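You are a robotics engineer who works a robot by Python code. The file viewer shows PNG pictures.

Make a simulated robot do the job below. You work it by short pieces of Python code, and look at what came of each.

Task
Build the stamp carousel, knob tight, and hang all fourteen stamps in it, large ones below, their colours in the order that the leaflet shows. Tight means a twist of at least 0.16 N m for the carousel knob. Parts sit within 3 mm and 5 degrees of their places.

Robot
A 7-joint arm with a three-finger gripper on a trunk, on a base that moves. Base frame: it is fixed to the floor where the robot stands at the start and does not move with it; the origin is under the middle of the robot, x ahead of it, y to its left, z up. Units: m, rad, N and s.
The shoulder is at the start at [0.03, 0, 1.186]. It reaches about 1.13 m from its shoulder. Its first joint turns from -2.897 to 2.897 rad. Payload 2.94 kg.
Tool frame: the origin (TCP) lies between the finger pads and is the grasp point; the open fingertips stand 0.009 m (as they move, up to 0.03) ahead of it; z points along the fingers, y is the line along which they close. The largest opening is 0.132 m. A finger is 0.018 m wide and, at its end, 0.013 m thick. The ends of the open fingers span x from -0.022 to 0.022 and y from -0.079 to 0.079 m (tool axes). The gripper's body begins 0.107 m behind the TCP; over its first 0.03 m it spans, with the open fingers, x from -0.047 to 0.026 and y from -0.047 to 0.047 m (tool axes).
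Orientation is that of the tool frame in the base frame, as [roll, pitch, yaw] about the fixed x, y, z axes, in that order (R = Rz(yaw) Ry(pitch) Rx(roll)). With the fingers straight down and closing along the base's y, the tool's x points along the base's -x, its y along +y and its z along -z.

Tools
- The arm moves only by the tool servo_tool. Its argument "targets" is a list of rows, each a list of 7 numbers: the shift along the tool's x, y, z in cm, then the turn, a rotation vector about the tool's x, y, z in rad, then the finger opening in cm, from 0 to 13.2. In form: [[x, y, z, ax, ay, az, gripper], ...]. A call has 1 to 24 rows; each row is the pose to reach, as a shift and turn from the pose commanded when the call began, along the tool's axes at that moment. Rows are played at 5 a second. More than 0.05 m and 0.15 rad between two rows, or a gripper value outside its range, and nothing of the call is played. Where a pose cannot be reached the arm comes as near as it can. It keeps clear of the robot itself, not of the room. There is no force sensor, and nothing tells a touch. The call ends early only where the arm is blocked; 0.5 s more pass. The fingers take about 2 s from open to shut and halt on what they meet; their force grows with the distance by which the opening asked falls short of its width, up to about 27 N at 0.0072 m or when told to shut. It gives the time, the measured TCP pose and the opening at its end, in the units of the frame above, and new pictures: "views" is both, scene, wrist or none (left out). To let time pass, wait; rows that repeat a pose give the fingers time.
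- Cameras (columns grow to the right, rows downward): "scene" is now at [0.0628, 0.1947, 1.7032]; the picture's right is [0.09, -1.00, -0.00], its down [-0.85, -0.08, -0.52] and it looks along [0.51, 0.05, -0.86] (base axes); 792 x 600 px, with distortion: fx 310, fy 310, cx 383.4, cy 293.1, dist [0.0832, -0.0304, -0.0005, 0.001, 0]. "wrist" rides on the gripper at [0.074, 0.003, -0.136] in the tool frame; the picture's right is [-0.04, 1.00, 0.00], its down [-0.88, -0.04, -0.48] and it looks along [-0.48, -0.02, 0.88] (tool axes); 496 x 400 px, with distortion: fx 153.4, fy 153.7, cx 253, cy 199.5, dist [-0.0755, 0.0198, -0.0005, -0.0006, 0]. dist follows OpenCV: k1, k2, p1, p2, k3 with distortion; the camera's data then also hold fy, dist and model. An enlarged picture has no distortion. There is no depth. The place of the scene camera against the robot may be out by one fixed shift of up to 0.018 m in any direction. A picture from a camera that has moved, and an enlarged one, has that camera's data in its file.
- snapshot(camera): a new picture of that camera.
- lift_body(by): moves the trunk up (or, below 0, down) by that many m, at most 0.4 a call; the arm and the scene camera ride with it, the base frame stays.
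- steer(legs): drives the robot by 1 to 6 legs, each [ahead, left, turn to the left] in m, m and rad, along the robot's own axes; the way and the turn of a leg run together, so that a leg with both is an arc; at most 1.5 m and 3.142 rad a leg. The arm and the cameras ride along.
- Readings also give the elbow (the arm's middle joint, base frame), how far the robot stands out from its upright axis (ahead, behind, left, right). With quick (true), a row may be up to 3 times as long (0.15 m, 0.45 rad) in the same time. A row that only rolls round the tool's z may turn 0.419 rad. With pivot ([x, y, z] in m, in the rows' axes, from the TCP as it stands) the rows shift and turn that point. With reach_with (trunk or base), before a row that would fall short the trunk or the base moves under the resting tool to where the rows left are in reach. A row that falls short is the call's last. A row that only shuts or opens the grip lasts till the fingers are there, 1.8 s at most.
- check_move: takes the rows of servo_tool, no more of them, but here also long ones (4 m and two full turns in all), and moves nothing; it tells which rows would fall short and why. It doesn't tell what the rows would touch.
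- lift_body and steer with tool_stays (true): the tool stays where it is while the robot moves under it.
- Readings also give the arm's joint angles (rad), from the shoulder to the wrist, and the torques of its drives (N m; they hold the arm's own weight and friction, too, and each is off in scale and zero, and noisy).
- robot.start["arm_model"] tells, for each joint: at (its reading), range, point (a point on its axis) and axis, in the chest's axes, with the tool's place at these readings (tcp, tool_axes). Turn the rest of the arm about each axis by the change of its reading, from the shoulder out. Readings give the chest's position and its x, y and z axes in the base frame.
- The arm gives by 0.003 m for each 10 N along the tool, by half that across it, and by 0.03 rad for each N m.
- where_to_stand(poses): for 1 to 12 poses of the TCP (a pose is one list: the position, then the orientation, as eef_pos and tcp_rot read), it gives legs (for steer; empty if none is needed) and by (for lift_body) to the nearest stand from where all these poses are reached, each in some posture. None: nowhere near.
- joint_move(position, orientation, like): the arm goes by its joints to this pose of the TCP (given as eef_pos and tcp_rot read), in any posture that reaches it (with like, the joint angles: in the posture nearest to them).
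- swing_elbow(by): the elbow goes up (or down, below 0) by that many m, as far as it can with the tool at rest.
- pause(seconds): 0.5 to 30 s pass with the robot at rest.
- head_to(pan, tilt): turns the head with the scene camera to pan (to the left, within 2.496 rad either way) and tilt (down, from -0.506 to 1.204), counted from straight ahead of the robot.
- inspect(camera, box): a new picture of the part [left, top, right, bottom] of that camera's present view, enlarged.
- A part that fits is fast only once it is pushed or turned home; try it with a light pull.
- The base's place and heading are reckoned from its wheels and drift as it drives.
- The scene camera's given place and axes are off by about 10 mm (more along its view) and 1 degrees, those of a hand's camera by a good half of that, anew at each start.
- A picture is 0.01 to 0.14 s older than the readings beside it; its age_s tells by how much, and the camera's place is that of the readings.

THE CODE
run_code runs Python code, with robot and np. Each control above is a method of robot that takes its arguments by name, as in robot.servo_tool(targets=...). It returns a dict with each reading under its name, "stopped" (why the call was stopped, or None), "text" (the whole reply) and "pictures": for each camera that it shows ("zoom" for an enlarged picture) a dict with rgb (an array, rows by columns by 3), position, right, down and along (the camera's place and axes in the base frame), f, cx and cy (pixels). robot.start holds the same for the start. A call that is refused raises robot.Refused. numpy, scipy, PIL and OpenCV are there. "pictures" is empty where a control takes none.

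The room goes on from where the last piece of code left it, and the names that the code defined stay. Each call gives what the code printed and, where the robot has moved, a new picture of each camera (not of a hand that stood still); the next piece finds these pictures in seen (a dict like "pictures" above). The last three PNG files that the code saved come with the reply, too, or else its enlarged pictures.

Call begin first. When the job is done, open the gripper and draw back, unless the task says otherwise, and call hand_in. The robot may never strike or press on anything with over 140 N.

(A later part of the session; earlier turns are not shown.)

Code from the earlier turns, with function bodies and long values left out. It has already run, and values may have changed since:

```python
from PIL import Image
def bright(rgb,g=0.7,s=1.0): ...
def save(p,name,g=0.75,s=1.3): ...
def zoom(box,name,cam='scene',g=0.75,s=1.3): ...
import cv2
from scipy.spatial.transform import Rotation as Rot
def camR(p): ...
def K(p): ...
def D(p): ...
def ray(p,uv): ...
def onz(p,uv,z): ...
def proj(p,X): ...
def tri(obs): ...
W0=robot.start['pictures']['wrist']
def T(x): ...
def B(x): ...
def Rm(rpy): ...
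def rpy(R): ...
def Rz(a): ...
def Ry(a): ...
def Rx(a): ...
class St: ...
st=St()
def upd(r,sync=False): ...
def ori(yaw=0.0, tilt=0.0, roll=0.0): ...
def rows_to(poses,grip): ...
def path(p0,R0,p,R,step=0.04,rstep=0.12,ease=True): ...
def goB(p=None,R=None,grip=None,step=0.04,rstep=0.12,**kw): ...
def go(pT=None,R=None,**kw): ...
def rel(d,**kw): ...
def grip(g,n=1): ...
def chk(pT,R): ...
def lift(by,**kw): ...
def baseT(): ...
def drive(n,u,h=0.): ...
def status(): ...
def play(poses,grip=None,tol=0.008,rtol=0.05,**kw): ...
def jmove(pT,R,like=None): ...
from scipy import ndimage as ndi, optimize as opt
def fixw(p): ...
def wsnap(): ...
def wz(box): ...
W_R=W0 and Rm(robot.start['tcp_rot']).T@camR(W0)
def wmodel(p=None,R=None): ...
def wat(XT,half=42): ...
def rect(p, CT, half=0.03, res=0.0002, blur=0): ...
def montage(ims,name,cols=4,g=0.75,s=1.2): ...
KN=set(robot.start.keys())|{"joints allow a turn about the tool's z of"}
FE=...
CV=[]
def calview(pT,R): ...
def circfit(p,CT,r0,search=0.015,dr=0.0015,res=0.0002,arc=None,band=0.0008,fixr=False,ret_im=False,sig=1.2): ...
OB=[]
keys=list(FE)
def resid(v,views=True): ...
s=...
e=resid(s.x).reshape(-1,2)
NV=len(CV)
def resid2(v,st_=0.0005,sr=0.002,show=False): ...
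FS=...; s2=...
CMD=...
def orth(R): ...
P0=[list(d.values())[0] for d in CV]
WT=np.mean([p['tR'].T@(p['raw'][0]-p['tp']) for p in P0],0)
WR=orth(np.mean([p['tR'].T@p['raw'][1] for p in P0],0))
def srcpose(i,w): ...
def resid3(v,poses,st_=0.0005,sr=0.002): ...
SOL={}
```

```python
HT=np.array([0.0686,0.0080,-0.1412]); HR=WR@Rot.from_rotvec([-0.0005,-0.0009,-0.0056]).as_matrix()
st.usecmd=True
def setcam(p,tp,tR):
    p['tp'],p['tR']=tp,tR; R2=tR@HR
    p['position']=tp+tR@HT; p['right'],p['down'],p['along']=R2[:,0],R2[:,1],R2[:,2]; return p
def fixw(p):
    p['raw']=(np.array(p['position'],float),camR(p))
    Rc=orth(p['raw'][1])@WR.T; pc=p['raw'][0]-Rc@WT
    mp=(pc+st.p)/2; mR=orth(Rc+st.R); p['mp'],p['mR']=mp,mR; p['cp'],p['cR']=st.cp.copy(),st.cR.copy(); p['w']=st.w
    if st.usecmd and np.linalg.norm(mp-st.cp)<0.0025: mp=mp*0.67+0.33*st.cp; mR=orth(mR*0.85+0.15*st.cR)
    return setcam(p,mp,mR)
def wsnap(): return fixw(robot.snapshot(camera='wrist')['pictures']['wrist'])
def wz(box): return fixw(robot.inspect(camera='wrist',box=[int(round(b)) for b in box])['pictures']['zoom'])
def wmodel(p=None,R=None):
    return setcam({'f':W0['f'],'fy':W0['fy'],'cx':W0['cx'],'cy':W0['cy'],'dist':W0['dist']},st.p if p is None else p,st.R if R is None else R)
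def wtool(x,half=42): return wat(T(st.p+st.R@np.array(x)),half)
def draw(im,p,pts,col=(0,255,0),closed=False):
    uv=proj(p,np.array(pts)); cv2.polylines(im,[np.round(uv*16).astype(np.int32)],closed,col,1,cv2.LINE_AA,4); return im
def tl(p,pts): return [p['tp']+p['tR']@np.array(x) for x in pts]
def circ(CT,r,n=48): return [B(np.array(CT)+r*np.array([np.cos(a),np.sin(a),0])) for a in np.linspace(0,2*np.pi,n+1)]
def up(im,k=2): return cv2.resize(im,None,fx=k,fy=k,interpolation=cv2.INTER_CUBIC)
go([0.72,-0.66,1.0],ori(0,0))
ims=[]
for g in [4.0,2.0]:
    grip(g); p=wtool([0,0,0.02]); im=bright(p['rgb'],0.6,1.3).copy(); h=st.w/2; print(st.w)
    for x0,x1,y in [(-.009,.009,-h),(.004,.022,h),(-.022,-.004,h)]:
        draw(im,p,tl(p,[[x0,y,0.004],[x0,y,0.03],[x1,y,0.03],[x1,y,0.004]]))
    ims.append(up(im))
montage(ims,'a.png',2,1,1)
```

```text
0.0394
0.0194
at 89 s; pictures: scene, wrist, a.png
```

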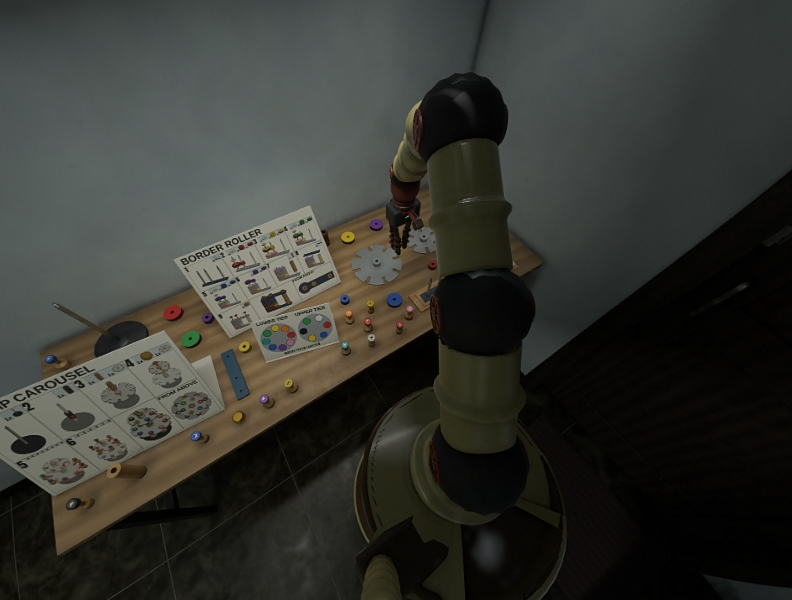

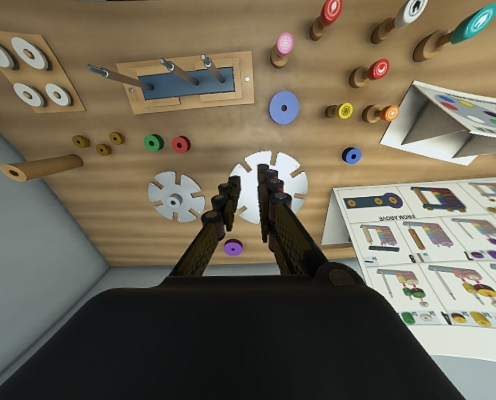

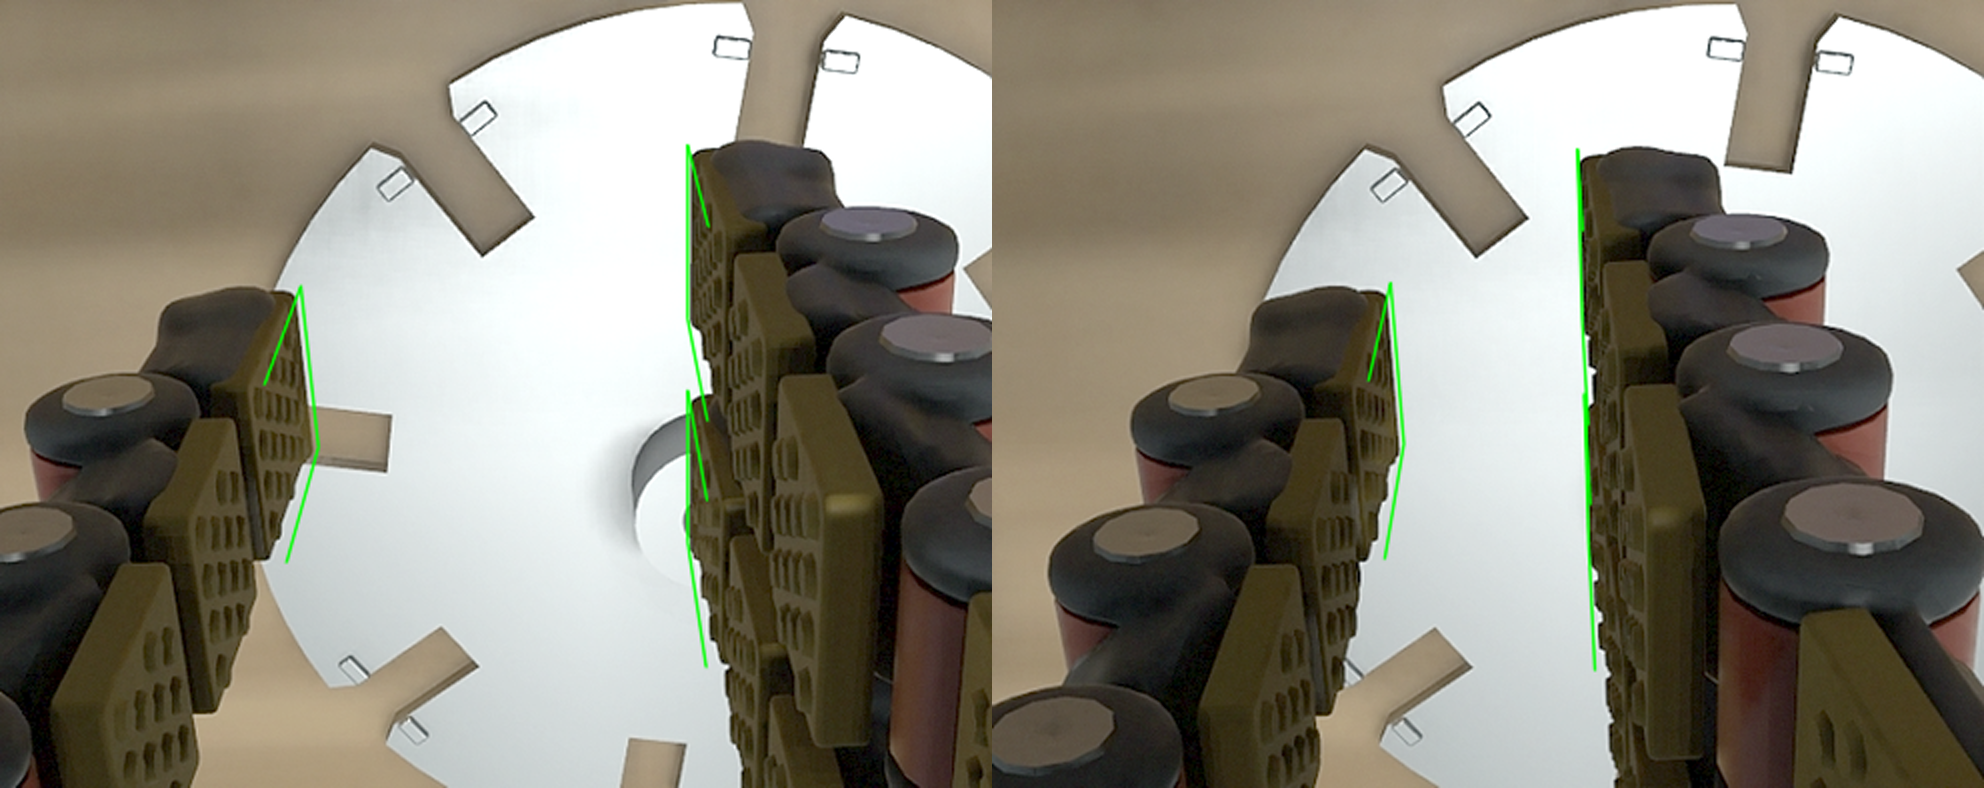

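```python
grip(13.2)
DV=[]
for pT,R in [([0.86,-0.68,0.98],ori(0,0)),([0.80,-0.80,0.98],ori(0,0)),([0.90,-0.86,0.98],ori(0,0))]:
    go(pT,R)
    DV.append({'L':wat([0.815,-0.626,0.81],62),'S':wat([0.822,-0.86,0.81],50),'Lh':wat([0.815,-0.626,0.82]),'Sh':wat([0.822,-0.86,0.82])})
montage([rect(DV[0]['L'],[0.815,-0.626,0.805],0.11,0.0003),rect(DV[2]['S'],[0.822,-0.86,0.805],0.11,0.0003)],'a.png',2,1,1)
montage([d[k]['rgb'] for k in ('Lh','Sh') for d in DV],'b.png',3,1,1)
```

```text
NOTE ['out of reach, approached as far as the arm can: row 4 (row 4: the arm is stretched; short by 0.023 m and 0.0 rad)']
Traceback (most recent call last):
  File "code18", line 4, in <module>
    go(pT,R)
    ~~^^^^^^
  File "code7", line 44, in go
    def go(pT=None,R=None,**kw): return goB(None if pT is None else B(pT),R,**kw)
                                        ~~~^^^^^^^^^^^^^^^^^^^^^^^^^^^^^^^^^^^^^^
  File "code7", line 43, in goB
    return play(path(st.cp,st.cR,p,R,step,rstep),grip,**kw)
  File "code11", line 15, in play
    upd(r,True); raise RuntimeError('stopped/short: %s err %.4f %.3f\n'%(r['stopped'],e,er)+r['text'])
                 ^^^^^^^^^^^^^^^^^^^^^^^^^^^^^^^^^^^^^^^^^^^^^^^^^^^^^^^^^^^^^^^^^^^^^^^^^^^^^^^^^^^^^
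RuntimeError: stopped/short: None err 0.0328 0.004
clock: 97.1
eef_pos: [1.1133, -0.4817, 0.9782]
tcp_rot: [3.14, -0.004, -2.781]
grip_width: 0.1321
joint angles: [0.534, 1.515, -0.14, 0.398, 0.0, 1.365, -0.543]
joint torques: [-1.62, -54.5, -18.54, -19.44, 0.1, 0.08, 0.03]
elbow: [0.6968, -0.4062, 1.3013]
out of reach, approached as far as the arm can: row 4 (row 4: the arm is stretched; short by 0.023 m and 0.0 rad)
joints allow a turn about the tool's z of: [3.491, -2.443]
trunk travel left (down, up): [-0.347, 0.193]
robot x, y, heading: [0.2255, -0.3373, 0.352]
stands out: [0.837, 0.3, 0.27, 0.532]
chest position: [0.2372, -0.3357, 1.2821]
chest axes: [[0.9381, 0.3462, -0.007], [-0.3462, 0.9382, 0.0029], [0.0076, -0.0003, 1.0]]
head pan, tilt: [-0.55, 0.998]
at 97 s; pictures: scene, wrist, 144_zoom.png, 145_zoom.png, 146_zoom.png
```

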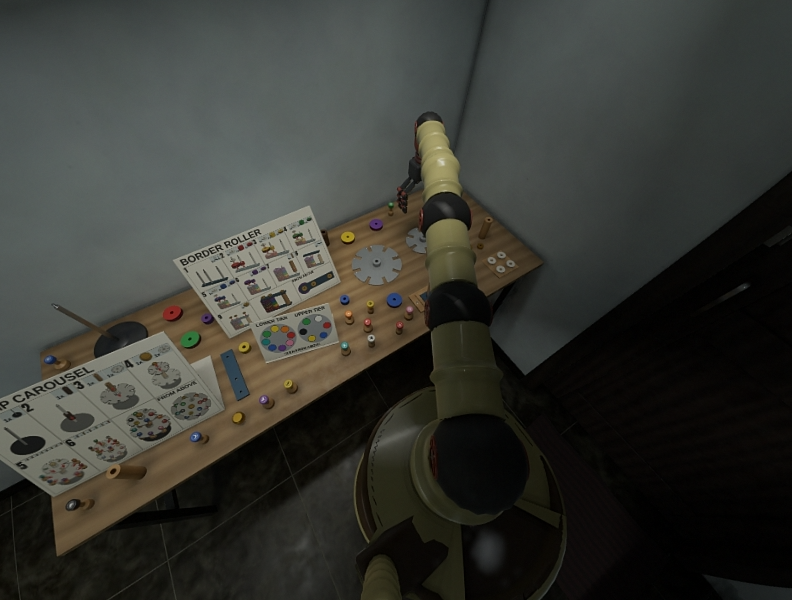

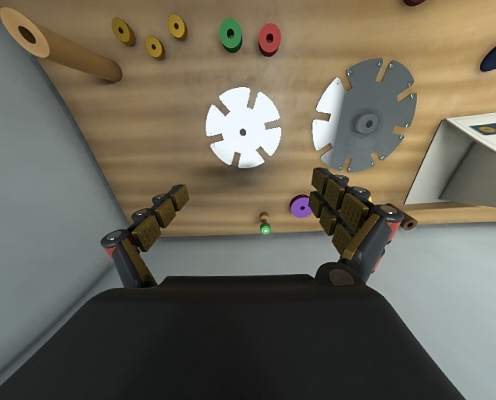

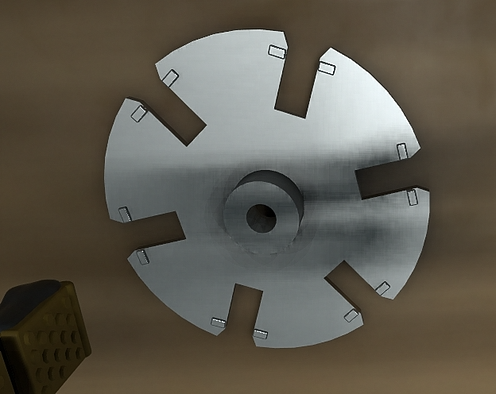

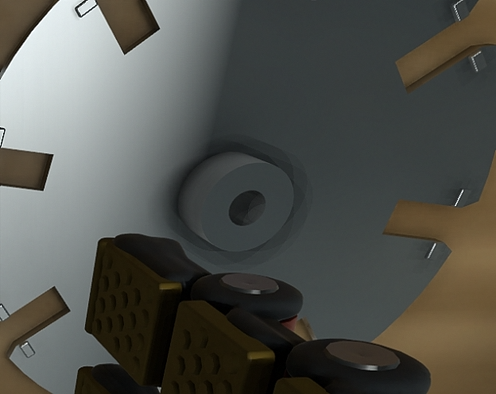

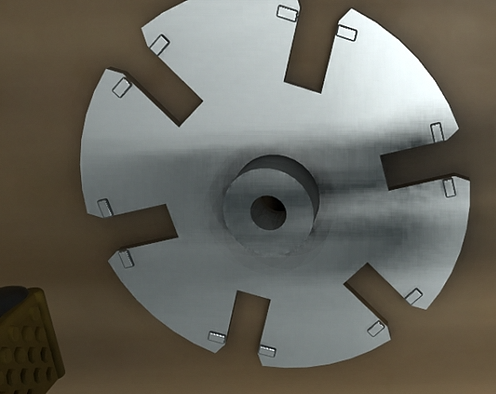

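```python
go([0.86,-0.86,0.98],ori(0,0))
DV.append({'L':wat([0.815,-0.626,0.81],62),'S':wat([0.822,-0.86,0.81],50),'Lh':wat([0.815,-0.626,0.82]),'Sh':wat([0.822,-0.86,0.82])})
def mv(ps,CT,r0,search=0.012,dr=0.0015,res=0.0002,qmin=0.5,verbose=True,**kw):
    C=np.array(CT,float)
    for it in range(2):
        fs=[circfit(p,C,r0,search if it==0 else 0.004,dr,res,ret_im=True,**kw) for p in ps]
        g=[f for f in fs if f['q']>qmin]
        if len(g)<2: print('few',[f['q'] for f in fs]); return None,fs
        X,e=tri([(f['p'],f['uv']) for f in g]); 
        r0=np.mean([f['r']*(f['p']['position'][2]-X[2])/(f['p']['position'][2]-C[2]) for f in g]); C=T(X)
    if verbose: print('C',C,'r %.2f'%(r0*1000),'res',np.round(np.array(e)*1000,2),'q',[round(f['q'],2) for f in fs],'rs',[round(f['r']*1000,2) for f in fs])
    return C,fs
ims=[]
for k,C,r0,dr in [('Lh',[0.815,-0.626,0.825],0.0065,0.001),('Lh',[0.815,-0.626,0.825],0.016,0.002),('Sh',[0.822,-0.86,0.825],0.0065,0.001),('Sh',[0.822,-0.86,0.825],0.016,0.002),('L',[0.815,-0.626,0.805],0.096,0.003),('S',[0.822,-0.86,0.805],0.07,0.003)]:
    c,fs=mv([d[k] for d in DV],C,r0,dr=dr,res=0.0002 if r0<0.05 else 0.0004,qmin=0.4)
    if r0<0.05: ims+=[f['im'] for f in fs]
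montage(ims,'b.png',6,1,1)
montage([rect(DV[0]['L'],[0.815,-0.626,0.805],0.11,0.0003),rect(DV[1]['S'],[0.822,-0.86,0.805],0.11,0.0003)],'a.png',2,1,1)
```

```text
C [ 0.8148 -0.6249  0.8241] r 6.31 res [0.24 0.39 0.18] q [1.0, 1.0, 1.0] rs [np.float64(6.29), np.float64(6.33), np.float64(6.31)]
C [ 0.8148 -0.6249  0.8242] r 15.95 res [0.2  0.39 0.2 ] q [0.73, 0.83, 0.93] rs [np.float64(16.14), np.float64(16.05), np.float64(16.0)]
C [ 0.8239 -0.8538  0.8255] r 6.26 res [0.27 0.38 0.13] q [1.0, 1.0, 1.0] rs [np.float64(6.29), np.float64(6.27), np.float64(6.23)]
C [ 0.8239 -0.8538  0.8254] r 15.88 res [0.29 0.39 0.1 ] q [0.97, 0.83, 0.94] rs [np.float64(15.92), np.float64(15.89), np.float64(15.84)]
C [ 0.8146 -0.625   0.8052] r 97.84 res [0.3  0.41 0.14] q [0.66, 0.72, 0.63] rs [np.float64(98.05), np.float64(97.83), np.float64(97.64)]
C [ 0.8239 -0.8538  0.8066] r 71.55 res [0.32 0.41 0.1 ] q [0.82, 0.82, 0.81] rs [np.float64(71.69), np.float64(71.56), np.float64(71.4)]
at 99 s; pictures: scene, wrist, b.png, a.png
```

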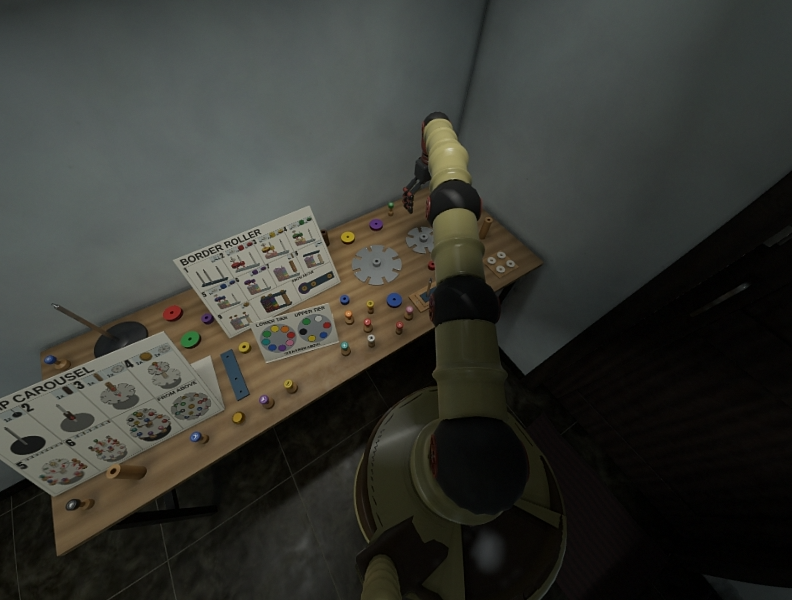

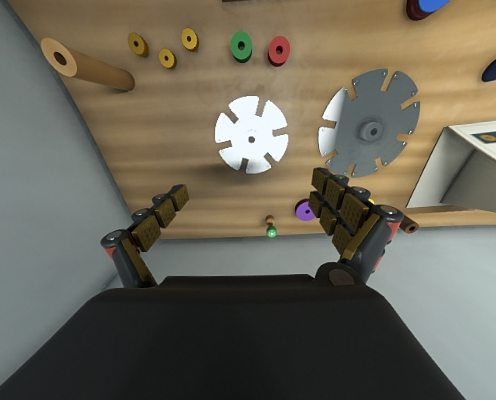

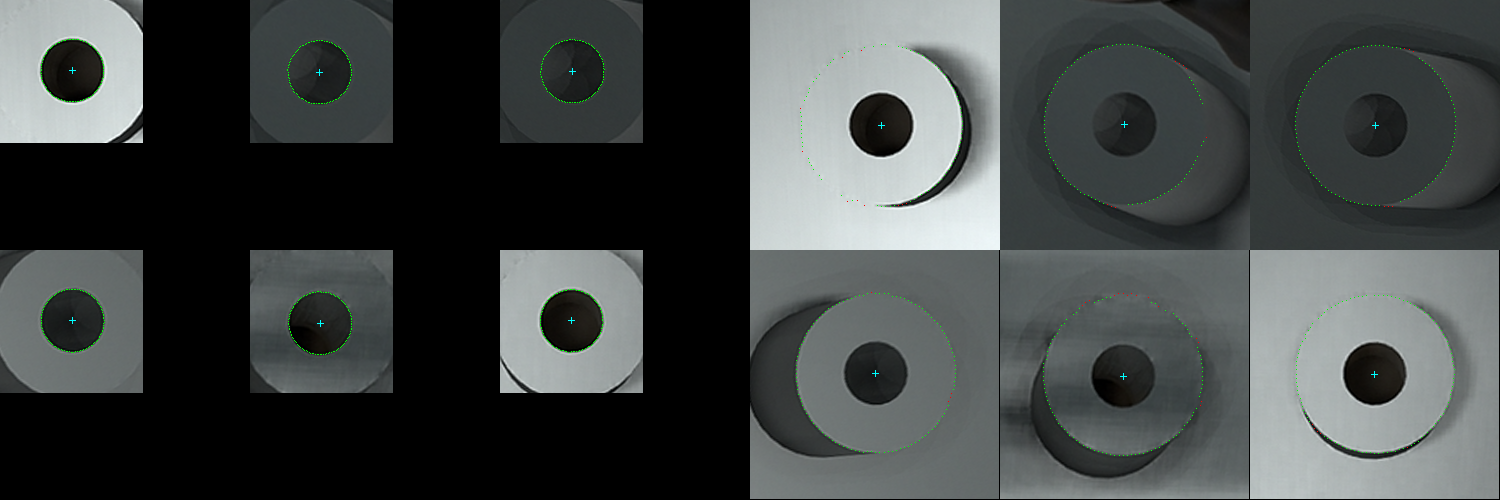

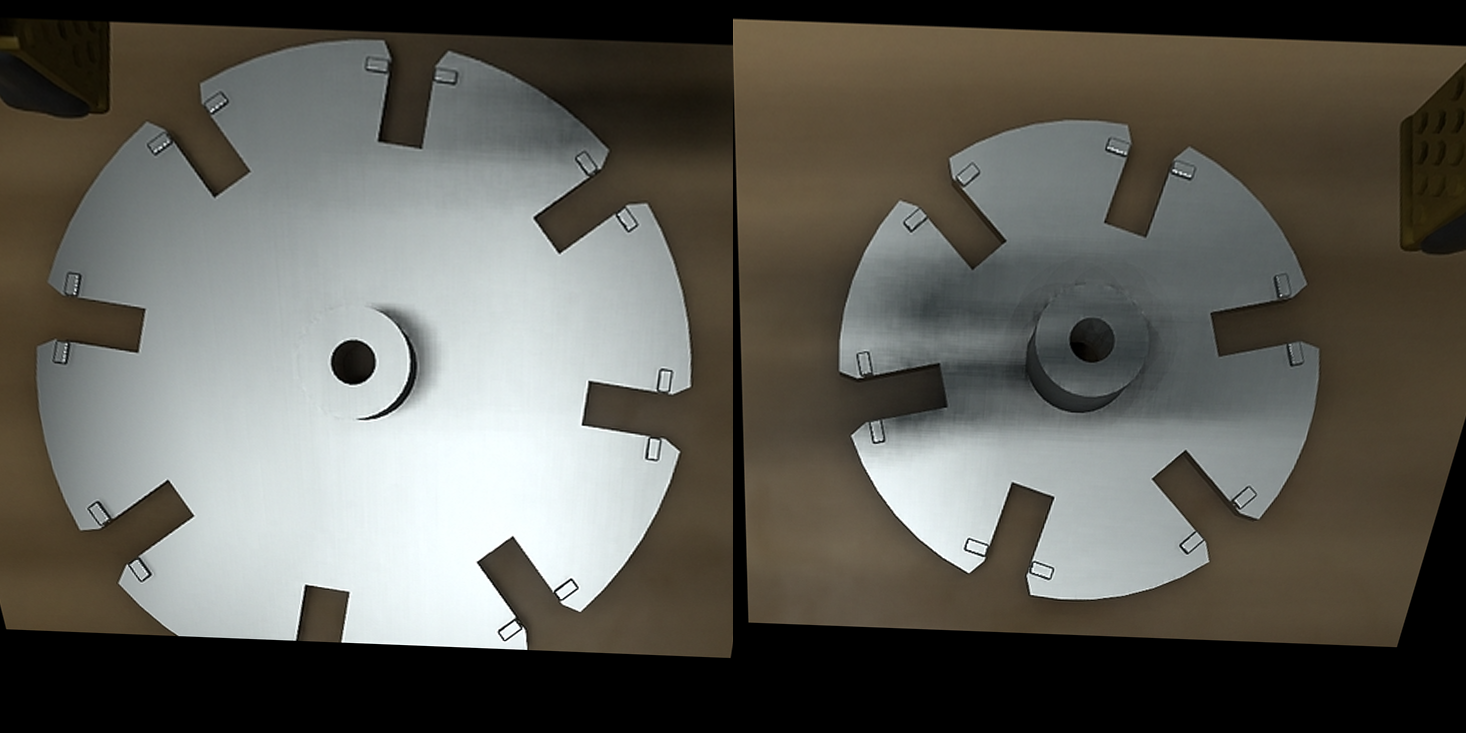

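```python
SP={'orange':[0.644,-0.425],'yellowS':[0.638,-0.507],'redL':[0.587,-0.468],'pink':[0.557,-0.611],'redS':[0.523,-0.553],'white':[0.533,-0.447],'teal':[0.555,-0.365]}
go([0.70,-0.66,1.04],ori(0,0))
SV=[]
for pT,R in [([0.62,-0.58,1.02],ori(0,0)),([0.60,-0.42,1.02],ori(0,0)),([0.50,-0.50,1.02],ori(0,0))]:
    go(pT,R); SV.append({k:wat(SP[k]+[0.85]) for k in SP})
montage([rect(d[k],SP[k]+[0.86],0.04,0.0004) for d in SV for k in SP],'a.png',7)
```

```text
at 108 s; pictures: scene, wrist, a.png
```

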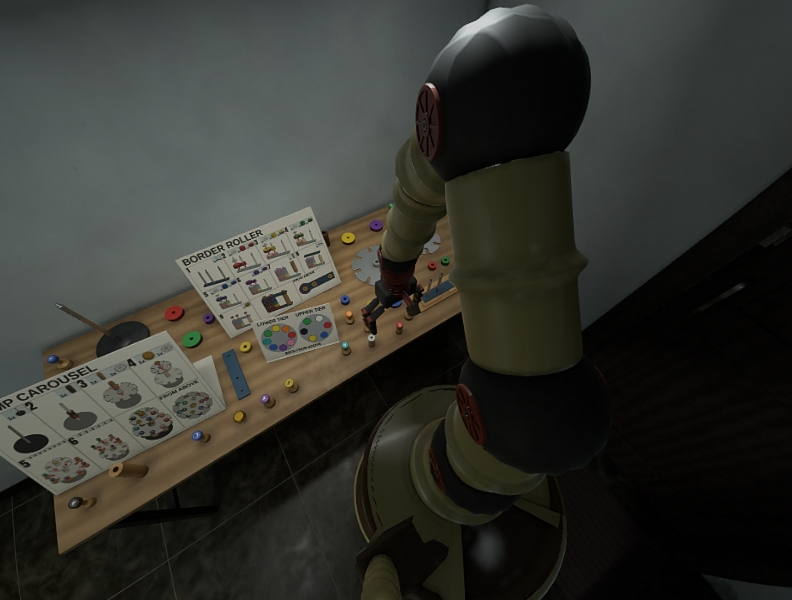

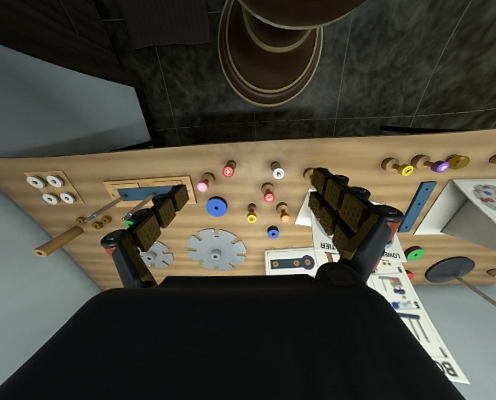

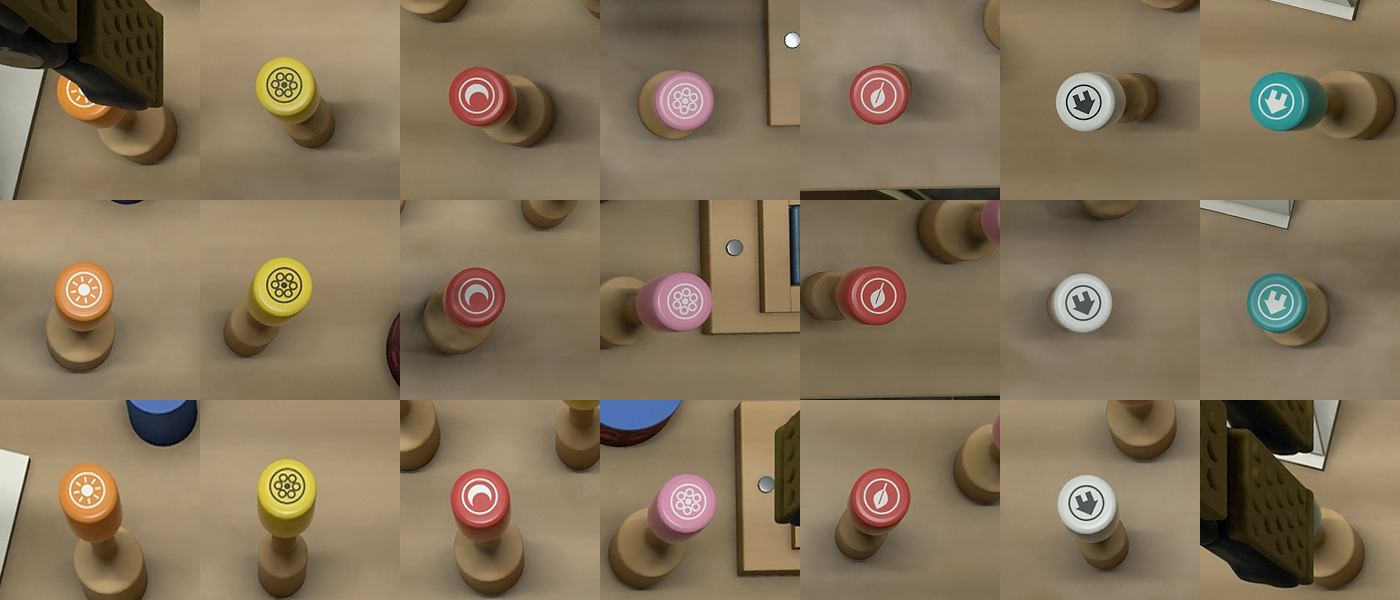

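```python
STP={}
for k in SP:
    C,fs=mv([d[k] for d in SV],SP[k]+[0.861]+np.array([0.003,0.005,0]),0.0074,dr=0.0003,res=0.00015,qmin=0.8,band=0.0004,verbose=False)
    STP[k]=C; print(k,C,[(round(f['r']*1000,2),round(f['q'],2)) for f in fs])
go([0.42,-0.70,1.08],ori(0.6,0),grip=4.0)
R=ori(1.2,0.95); print(chk([0.41,-0.62,0.93],R))
go([0.41,-0.64,1.02],R); go([0.41,-0.62,0.93],R); status()
PV={k:wat(STP[k]-[0,0,0.03]) for k in ['pink','redS']}
montage([up(PV[k]['rgb'][::-1,::-1]) for k in PV],'a.png',2,0.8,1.1)
```

```text
orange [ 0.6494 -0.419   0.8575] [(np.float64(7.12), 0.72), (np.float64(7.31), 1.0), (np.float64(7.35), 1.0)]
yellowS [ 0.644  -0.5011  0.8596] [(np.float64(7.19), 1.0), (np.float64(7.19), 1.0), (np.float64(7.21), 1.0)]
redL [ 0.5887 -0.4591  0.8597] [(np.float64(7.24), 1.0), (np.float64(7.24), 1.0), (np.float64(7.27), 1.0)]
pink [ 0.5565 -0.6056  0.8598] [(np.float64(7.21), 1.0), (np.float64(7.23), 1.0), (np.float64(7.24), 1.0)]
redS [ 0.5246 -0.5449  0.8597] [(np.float64(7.2), 1.0), (np.float64(7.24), 1.0), (np.float64(7.24), 1.0)]
white [ 0.5319 -0.4407  0.8595] [(np.float64(7.15), 1.0), (np.float64(7.19), 1.0), (np.float64(7.18), 1.0)]
teal [ 0.5543 -0.3552  0.8595] [(np.float64(7.26), 1.0), (np.float64(7.24), 1.0), (np.float64(7.21), 0.46)]
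every row is in reach
tcpT [ 0.4058 -0.6159  0.9282] err mm [-4.1965  4.12   -1.8   ] rot err [ 0.003  -0.0044 -0.0032] w 0.04 
 q [ 1.127  0.623  0.688  1.663  0.74   1.072 -3.011] tau [ -0.91 -31.62 -11.3   -3.6    0.28   1.87   0.06] base [ 0.092  -0.3952 -0.0086] elbow [ 0.2757 -0.7166  1.4896] chest z 1.2874
at 115 s; pictures: scene, wrist, a.png
```

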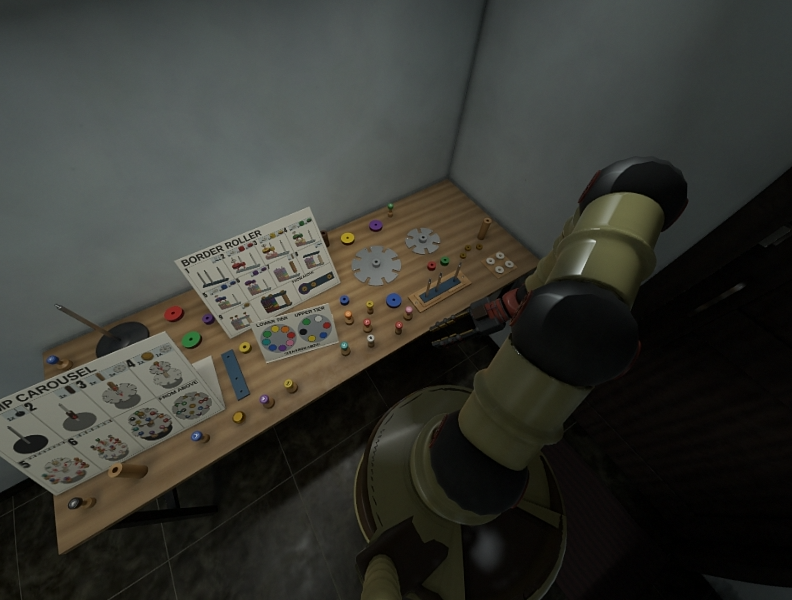

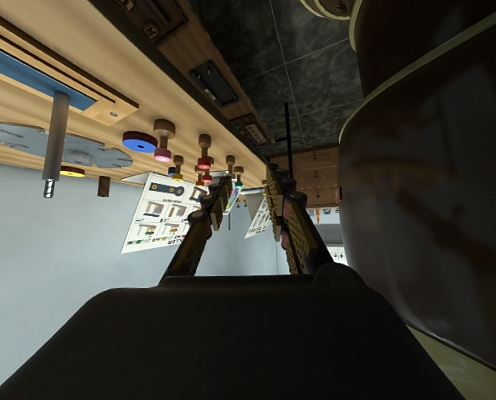

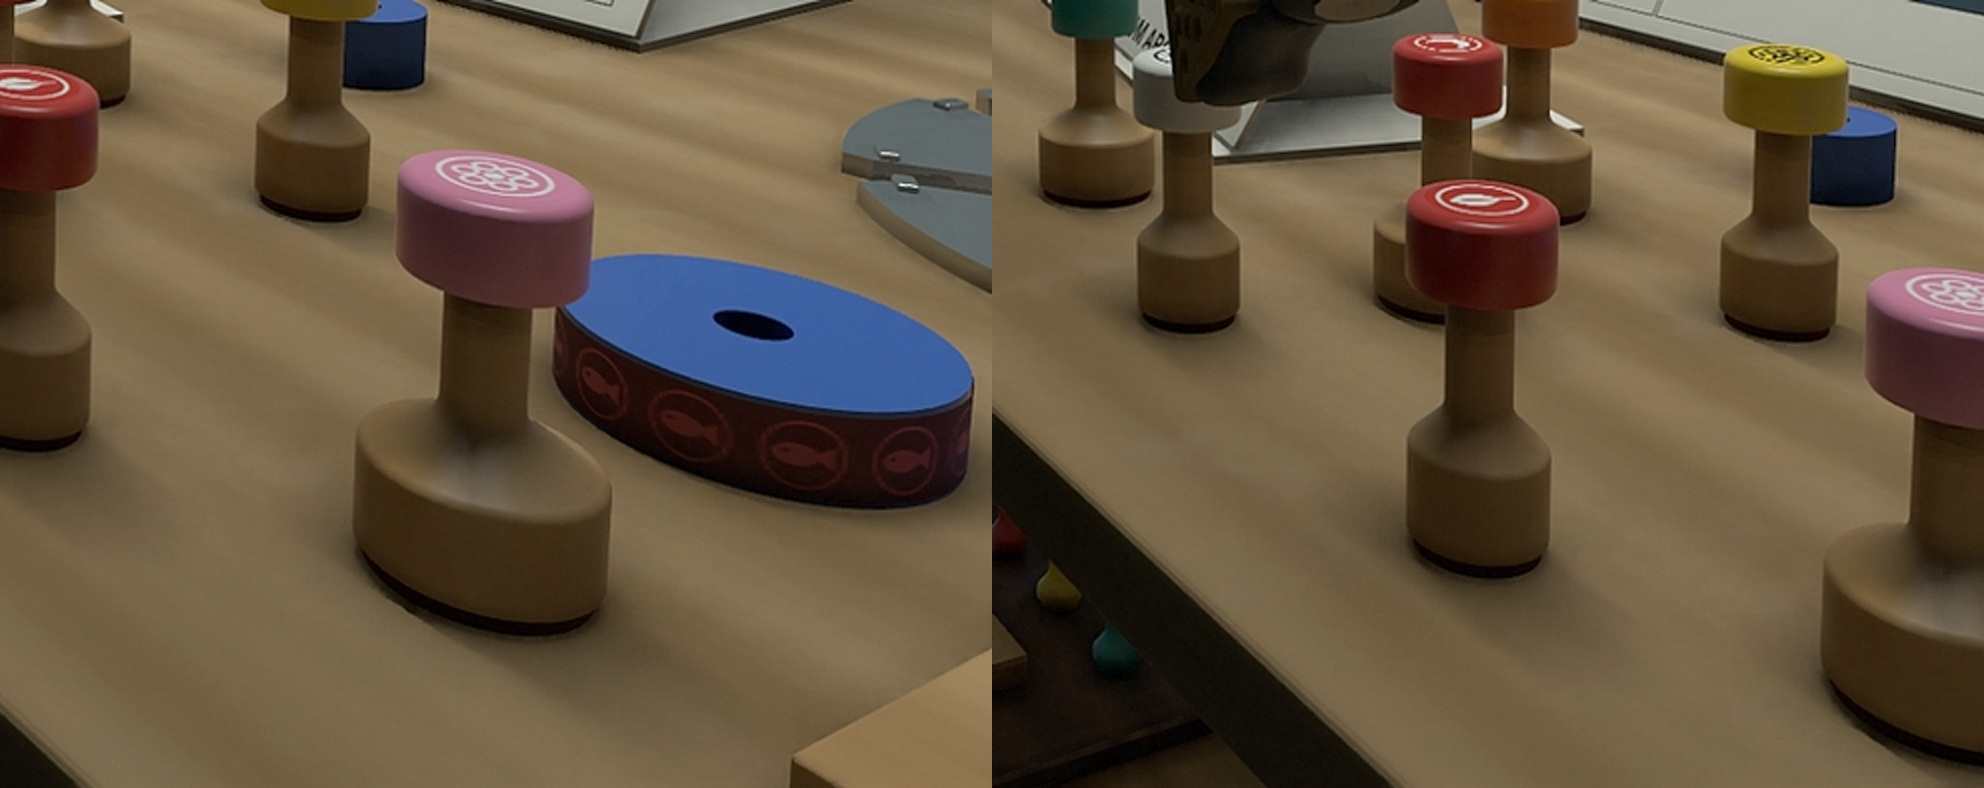

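```python
def play(poses,grip=None,tol=0.008,rtol=0.05,filt=0.35,**kw):
    if grip is None: grip=st.grip
    i=0
    while i<len(poses):
        ch=poses[i:i+24]
        k=len(ch)
        for j,(p,R) in enumerate(ch):
            if Rot.from_matrix(st.cR.T@R).magnitude()>2.8: k=j;break
        ch=ch[:k]
        moved=np.linalg.norm(ch[-1][0]-st.cp)+0.1*Rot.from_matrix(st.cR.T@ch[-1][1]).magnitude()
        r=upd(robot.servo_tool(targets=rows_to(ch,grip),**kw)); st.grip=grip; st.last=r
        extra=[l for l in r['text'].split('\n') if l.split(':')[0] not in KN]
        if extra: print('NOTE',extra)
        e=np.linalg.norm(st.p-ch[-1][0]); er=Rot.from_matrix(st.R.T@ch[-1][1]).magnitude()
        if r['stopped'] or e>tol or er>rtol or any('out of reach' in l for l in extra):
            upd(r,True); raise RuntimeError('stopped/short: %s err %.4f %.3f'%(r['stopped'],e,er))
        st.cp,st.cR=ch[-1][0].copy(),ch[-1][1].copy(); i+=k; st.err=st.p-st.cp
        if filt and moved>0.0005:
            g=filt if e<0.0025 else 0.7
            st.cp=st.cp+g*(st.p-st.cp); st.cR=orth(st.cR*(1-0.7*filt)+0.7*filt*st.R)
    return r
def rectv(p,CT,hw=0.025,hh=0.04,res=0.0001):
    C=B(CT); d=C-p['position']; d[2]=0; d/=np.linalg.norm(d); e=np.array([d[1],-d[0],0])
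    gx=np.arange(-hw,hw,res); gz=np.arange(hh,-hh,-res)
    X=C+gx[None,:,None]*e+gz[:,None,None]*np.array([0,0,1.])
    uv=proj(p,X.reshape(-1,3)).reshape(len(gz),len(gx),2).astype(np.float32)
    return cv2.remap(np.ascontiguousarray(p['rgb']),uv[...,0],uv[...,1],cv2.INTER_CUBIC)
def grid(im,res,step=0.005):
    im=im.copy(); k=step/res; h,w=im.shape[:2]
    for i in np.arange(-20,21):
        x=int(round(w/2+i*k)); y=int(round(h/2+i*k))
        if 0<=x<w: im[::4,x]=(0,255,255) if i==0 else (0,200,0)
        if 0<=y<h: im[y,::4]=(0,255,255) if i==0 else (0,200,0)
    return im
go([0.43,-0.68,1.06],ori(1.1,0.9)); go([0.58,-0.68,1.10],ori(0,0)); status()
montage([grid(rectv(PV[k],[STP[k][0],STP[k][1],0.83]),0.0001) for k in PV],'a.png',2)
```

```text
tcpT [ 0.5775 -0.6788  1.1014] err mm [-0.7376  0.3542  0.42  ] rot err [ 0.0015 -0.0027  0.    ] w 0.04 
 q [ 0.557  0.309  0.319  1.819  0.003  0.688 -0.564] tau [ -0.94 -30.72 -13.68 -14.36   0.11  -0.03  -0.03] base [ 0.092  -0.3952 -0.0086] elbow [ 0.3225 -0.521   1.6622] chest z 1.2924
at 120 s; pictures: scene, wrist, a.png
```

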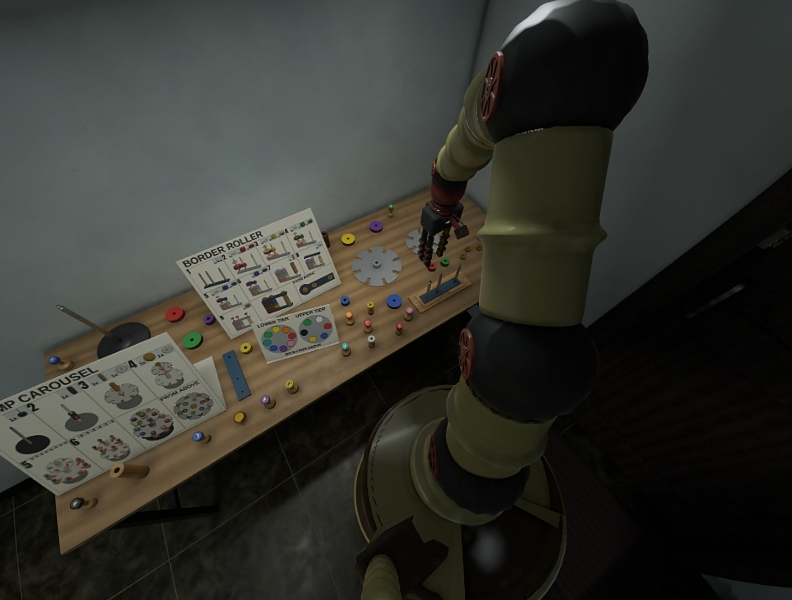

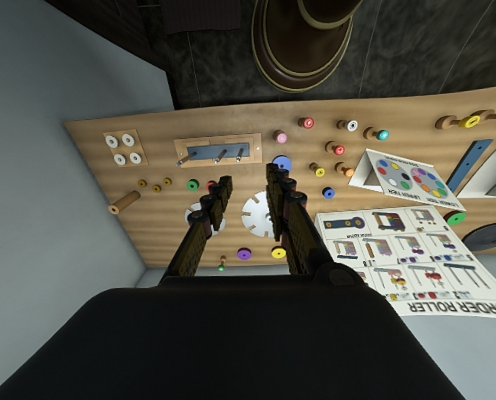

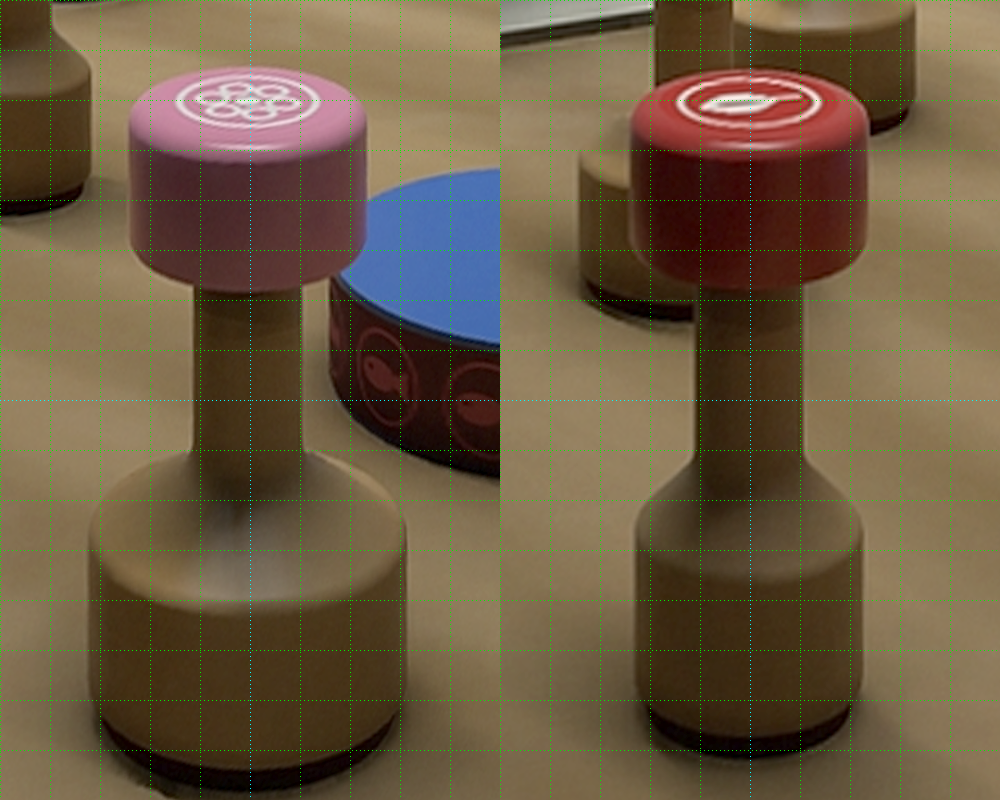

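```python
go([0.62,-0.60,1.18],ori(0,0),grip=13.2)
drive(0.155,-0.70,0); status()
go([0.88,-0.80,1.05],ori(0,0)); status()
r=upd(robot.head_to(pan=-0.2,tilt=1.0))
w=wsnap()
Image.fromarray(bright(rect(w,[0.85,-0.85,0.80],0.4,0.001))).save('a.png')
A1={'ds':wat([0.98,-0.51,0.86],60),'Lh':wat([0.815,-0.625,0.82]),'Sh':wat([0.824,-0.854,0.82])}
montage([up(A1['ds']['rgb'][::-1,::-1])],'b.png')
for k,C in [('Lh',[0.8148,-0.6249,0.8245]),('Sh',[0.8239,-0.8538,0.8245])]:
    f=circfit(A1[k],C,0.0063,search=0.02,dr=0.0003); print(f['C'],f['r'],f['q'])
```

```text
tcpT [ 0.6915 -0.8971  1.1798] err mm [0. 0. 0.] rot err [0. 0. 0.] w 0.1317 
 q [ 0.389  0.229  0.255  1.798  0.002  0.855 -0.394] tau [ -2.09 -27.84 -13.91 -16.94   0.02   0.14   0.07] base [ 0.159  -0.6991  0.0074] elbow [ 0.3675 -0.7661  1.6885] chest z 1.2916
tcpT [ 0.8791 -0.8003  1.0522] err mm [-0.6071 -0.205   1.43  ] rot err [0.0004 0.0002 0.003 ] w 0.1317 
 q [ 0.157  0.696  0.237  1.353  0.002  0.852 -0.15 ] tau [ -1.31 -41.34 -16.76 -16.67   0.19   0.15  -0.04] base [ 0.159  -0.6991  0.0074] elbow [ 0.5359 -0.749   1.565 ] chest z 1.2922
[ 0.8176 -0.6236  0.8245] 0.006269949690040477 1.0
[ 0.8274 -0.8525  0.8245] 0.0062426886831756885 1.0
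at 128 s; pictures: scene, wrist, a.png, b.png
```

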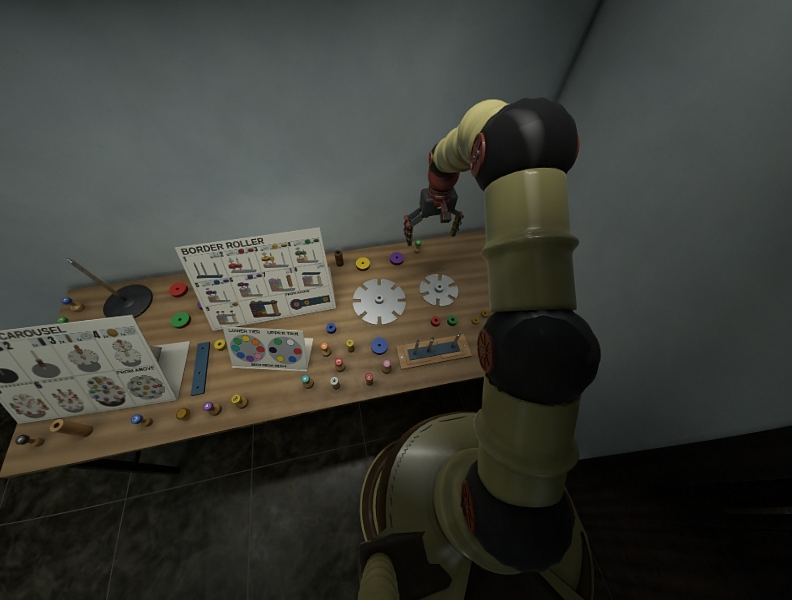

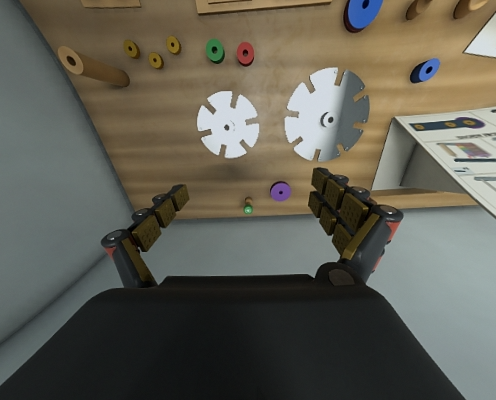

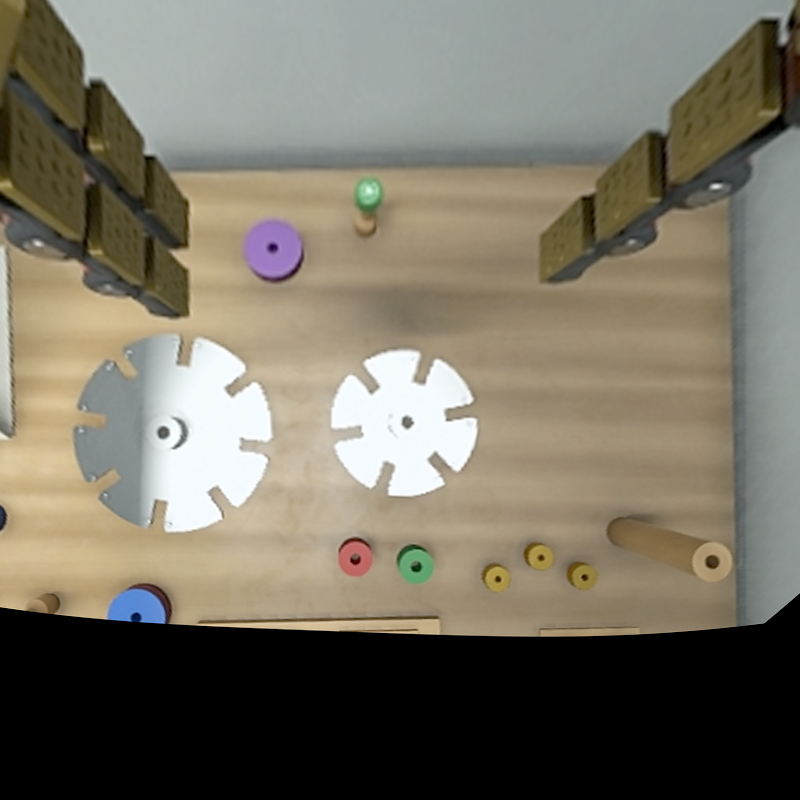

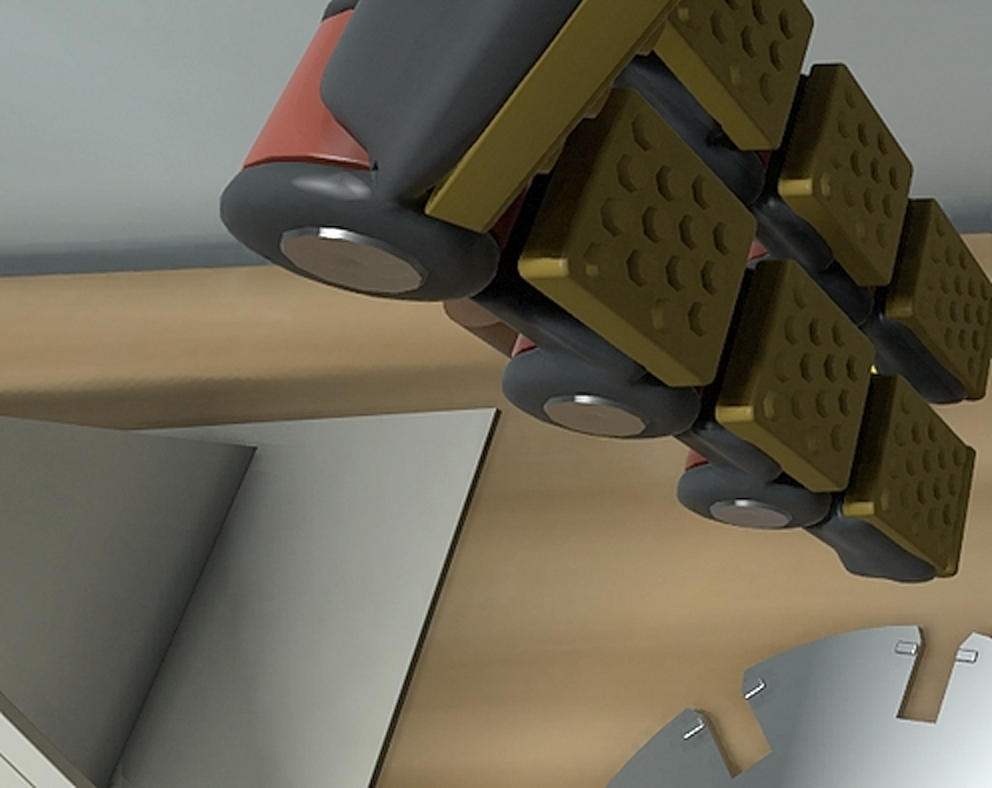

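```python
def gp(XT,R,z=0.030,x=0.,y=0.): return np.array(XT,float)-T(R@np.array([x,y,z]))
def intool(p,XT): return p['tR'].T@(B(XT)-p['tp'])
R=ori(0,0); H=np.array([0.8176,-0.6236,0.8243])
go(gp(H+[0,0,0.10],R),R,grip=5.0)
go(gp(H+[0,0,0.02],R),R)
p=wat(H); f=circfit(p,H,0.0063,search=0.008,dr=0.0003,ret_im=True); print(f['C'],f['r'],f['q'],intool(p,f['C']))
H=f['C']
go(gp(H+[0,0,-0.0145],R),R,step=0.012); status()
p=wat(H); f=circfit(p,H,0.0063,search=0.008,dr=0.0003,ret_im=True); print(f['C'],f['r'],f['q'],intool(p,f['C']))
save(p,'a.png')
```

```text
[ 0.8158 -0.6224  0.8243] 0.006287497383585245 1.0 [0.0024 0.0023 0.0515]
tcpT [ 0.8149 -0.6218  0.8396] err mm [-0.5948  0.3764 -0.13  ] rot err [0.0004 0.0002 0.0008] w 0.0496 
 q [-0.113  0.862  0.424  1.382 -0.002  0.466  0.122] tau [ -0.93 -42.93 -14.83 -11.49   0.14  -0.03  -0.05] base [ 0.159  -0.6991  0.0074] elbow [ 0.5838 -0.6535  1.462 ] chest z 1.2927
[ 0.8172 -0.6225  0.8243] 0.006326971042144274 1.0 [-0.0022 -0.0006  0.0154]
at 133 s; pictures: scene, wrist, a.png
```

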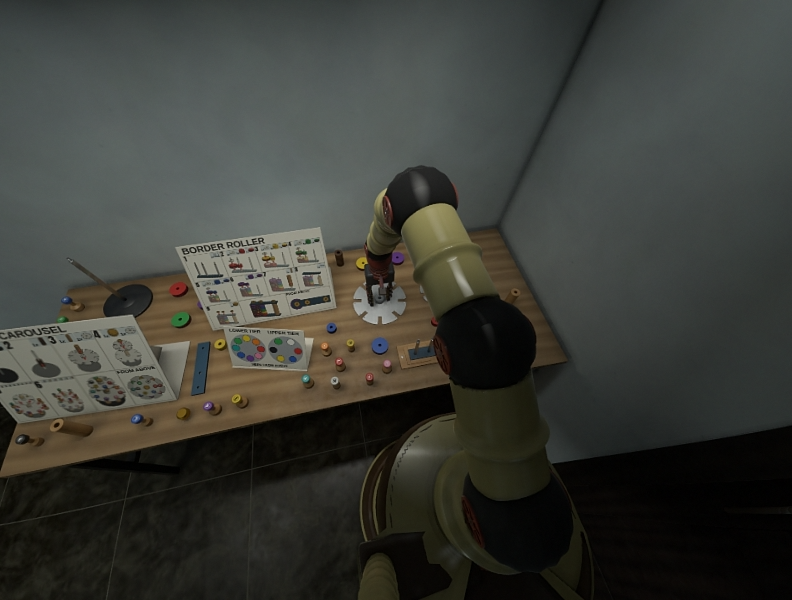

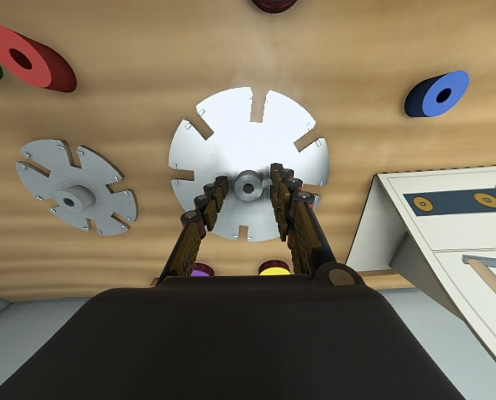

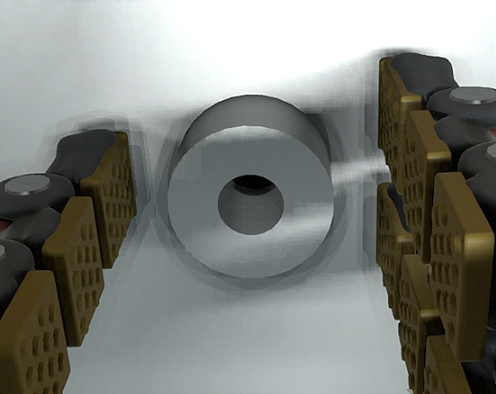

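```python
def reltool(d,**kw): return goB(st.cp+st.cR@np.array(d,float),**kw)
reltool([-0.0019,-0.0005,0]); t0=st.tau.copy()
grip(2.0,2); print(st.w)
rel([0,0,0.03],step=0.01); status()
p=wtool([0,0,0.015]); Hh=T(p['tp']+p['tR']@[0,0,0.015]); f=circfit(p,Hh,0.0063,search=0.008,dr=0.0003); print(f['r'],f['q'],intool(p,f['C']))
save(p,'a.png')
```

```text
0.0304
tcpT [ 0.8169 -0.6215  0.8698] err mm [-0.4535  0.7654  0.2116] rot err [0.0002 0.0001 0.0004] w 0.0304 
 q [-0.112  0.81   0.417  1.412 -0.002  0.497  0.122] tau [ -1.53 -43.38 -15.99 -12.83   0.05   0.14   0.02] base [ 0.159  -0.6991  0.0074] elbow [ 0.5754 -0.6526  1.4817] chest z 1.2927
0.006320001083961042 0.8 [0.0005 0.0006 0.015 ]
at 137 s; pictures: scene, wrist, a.png
```

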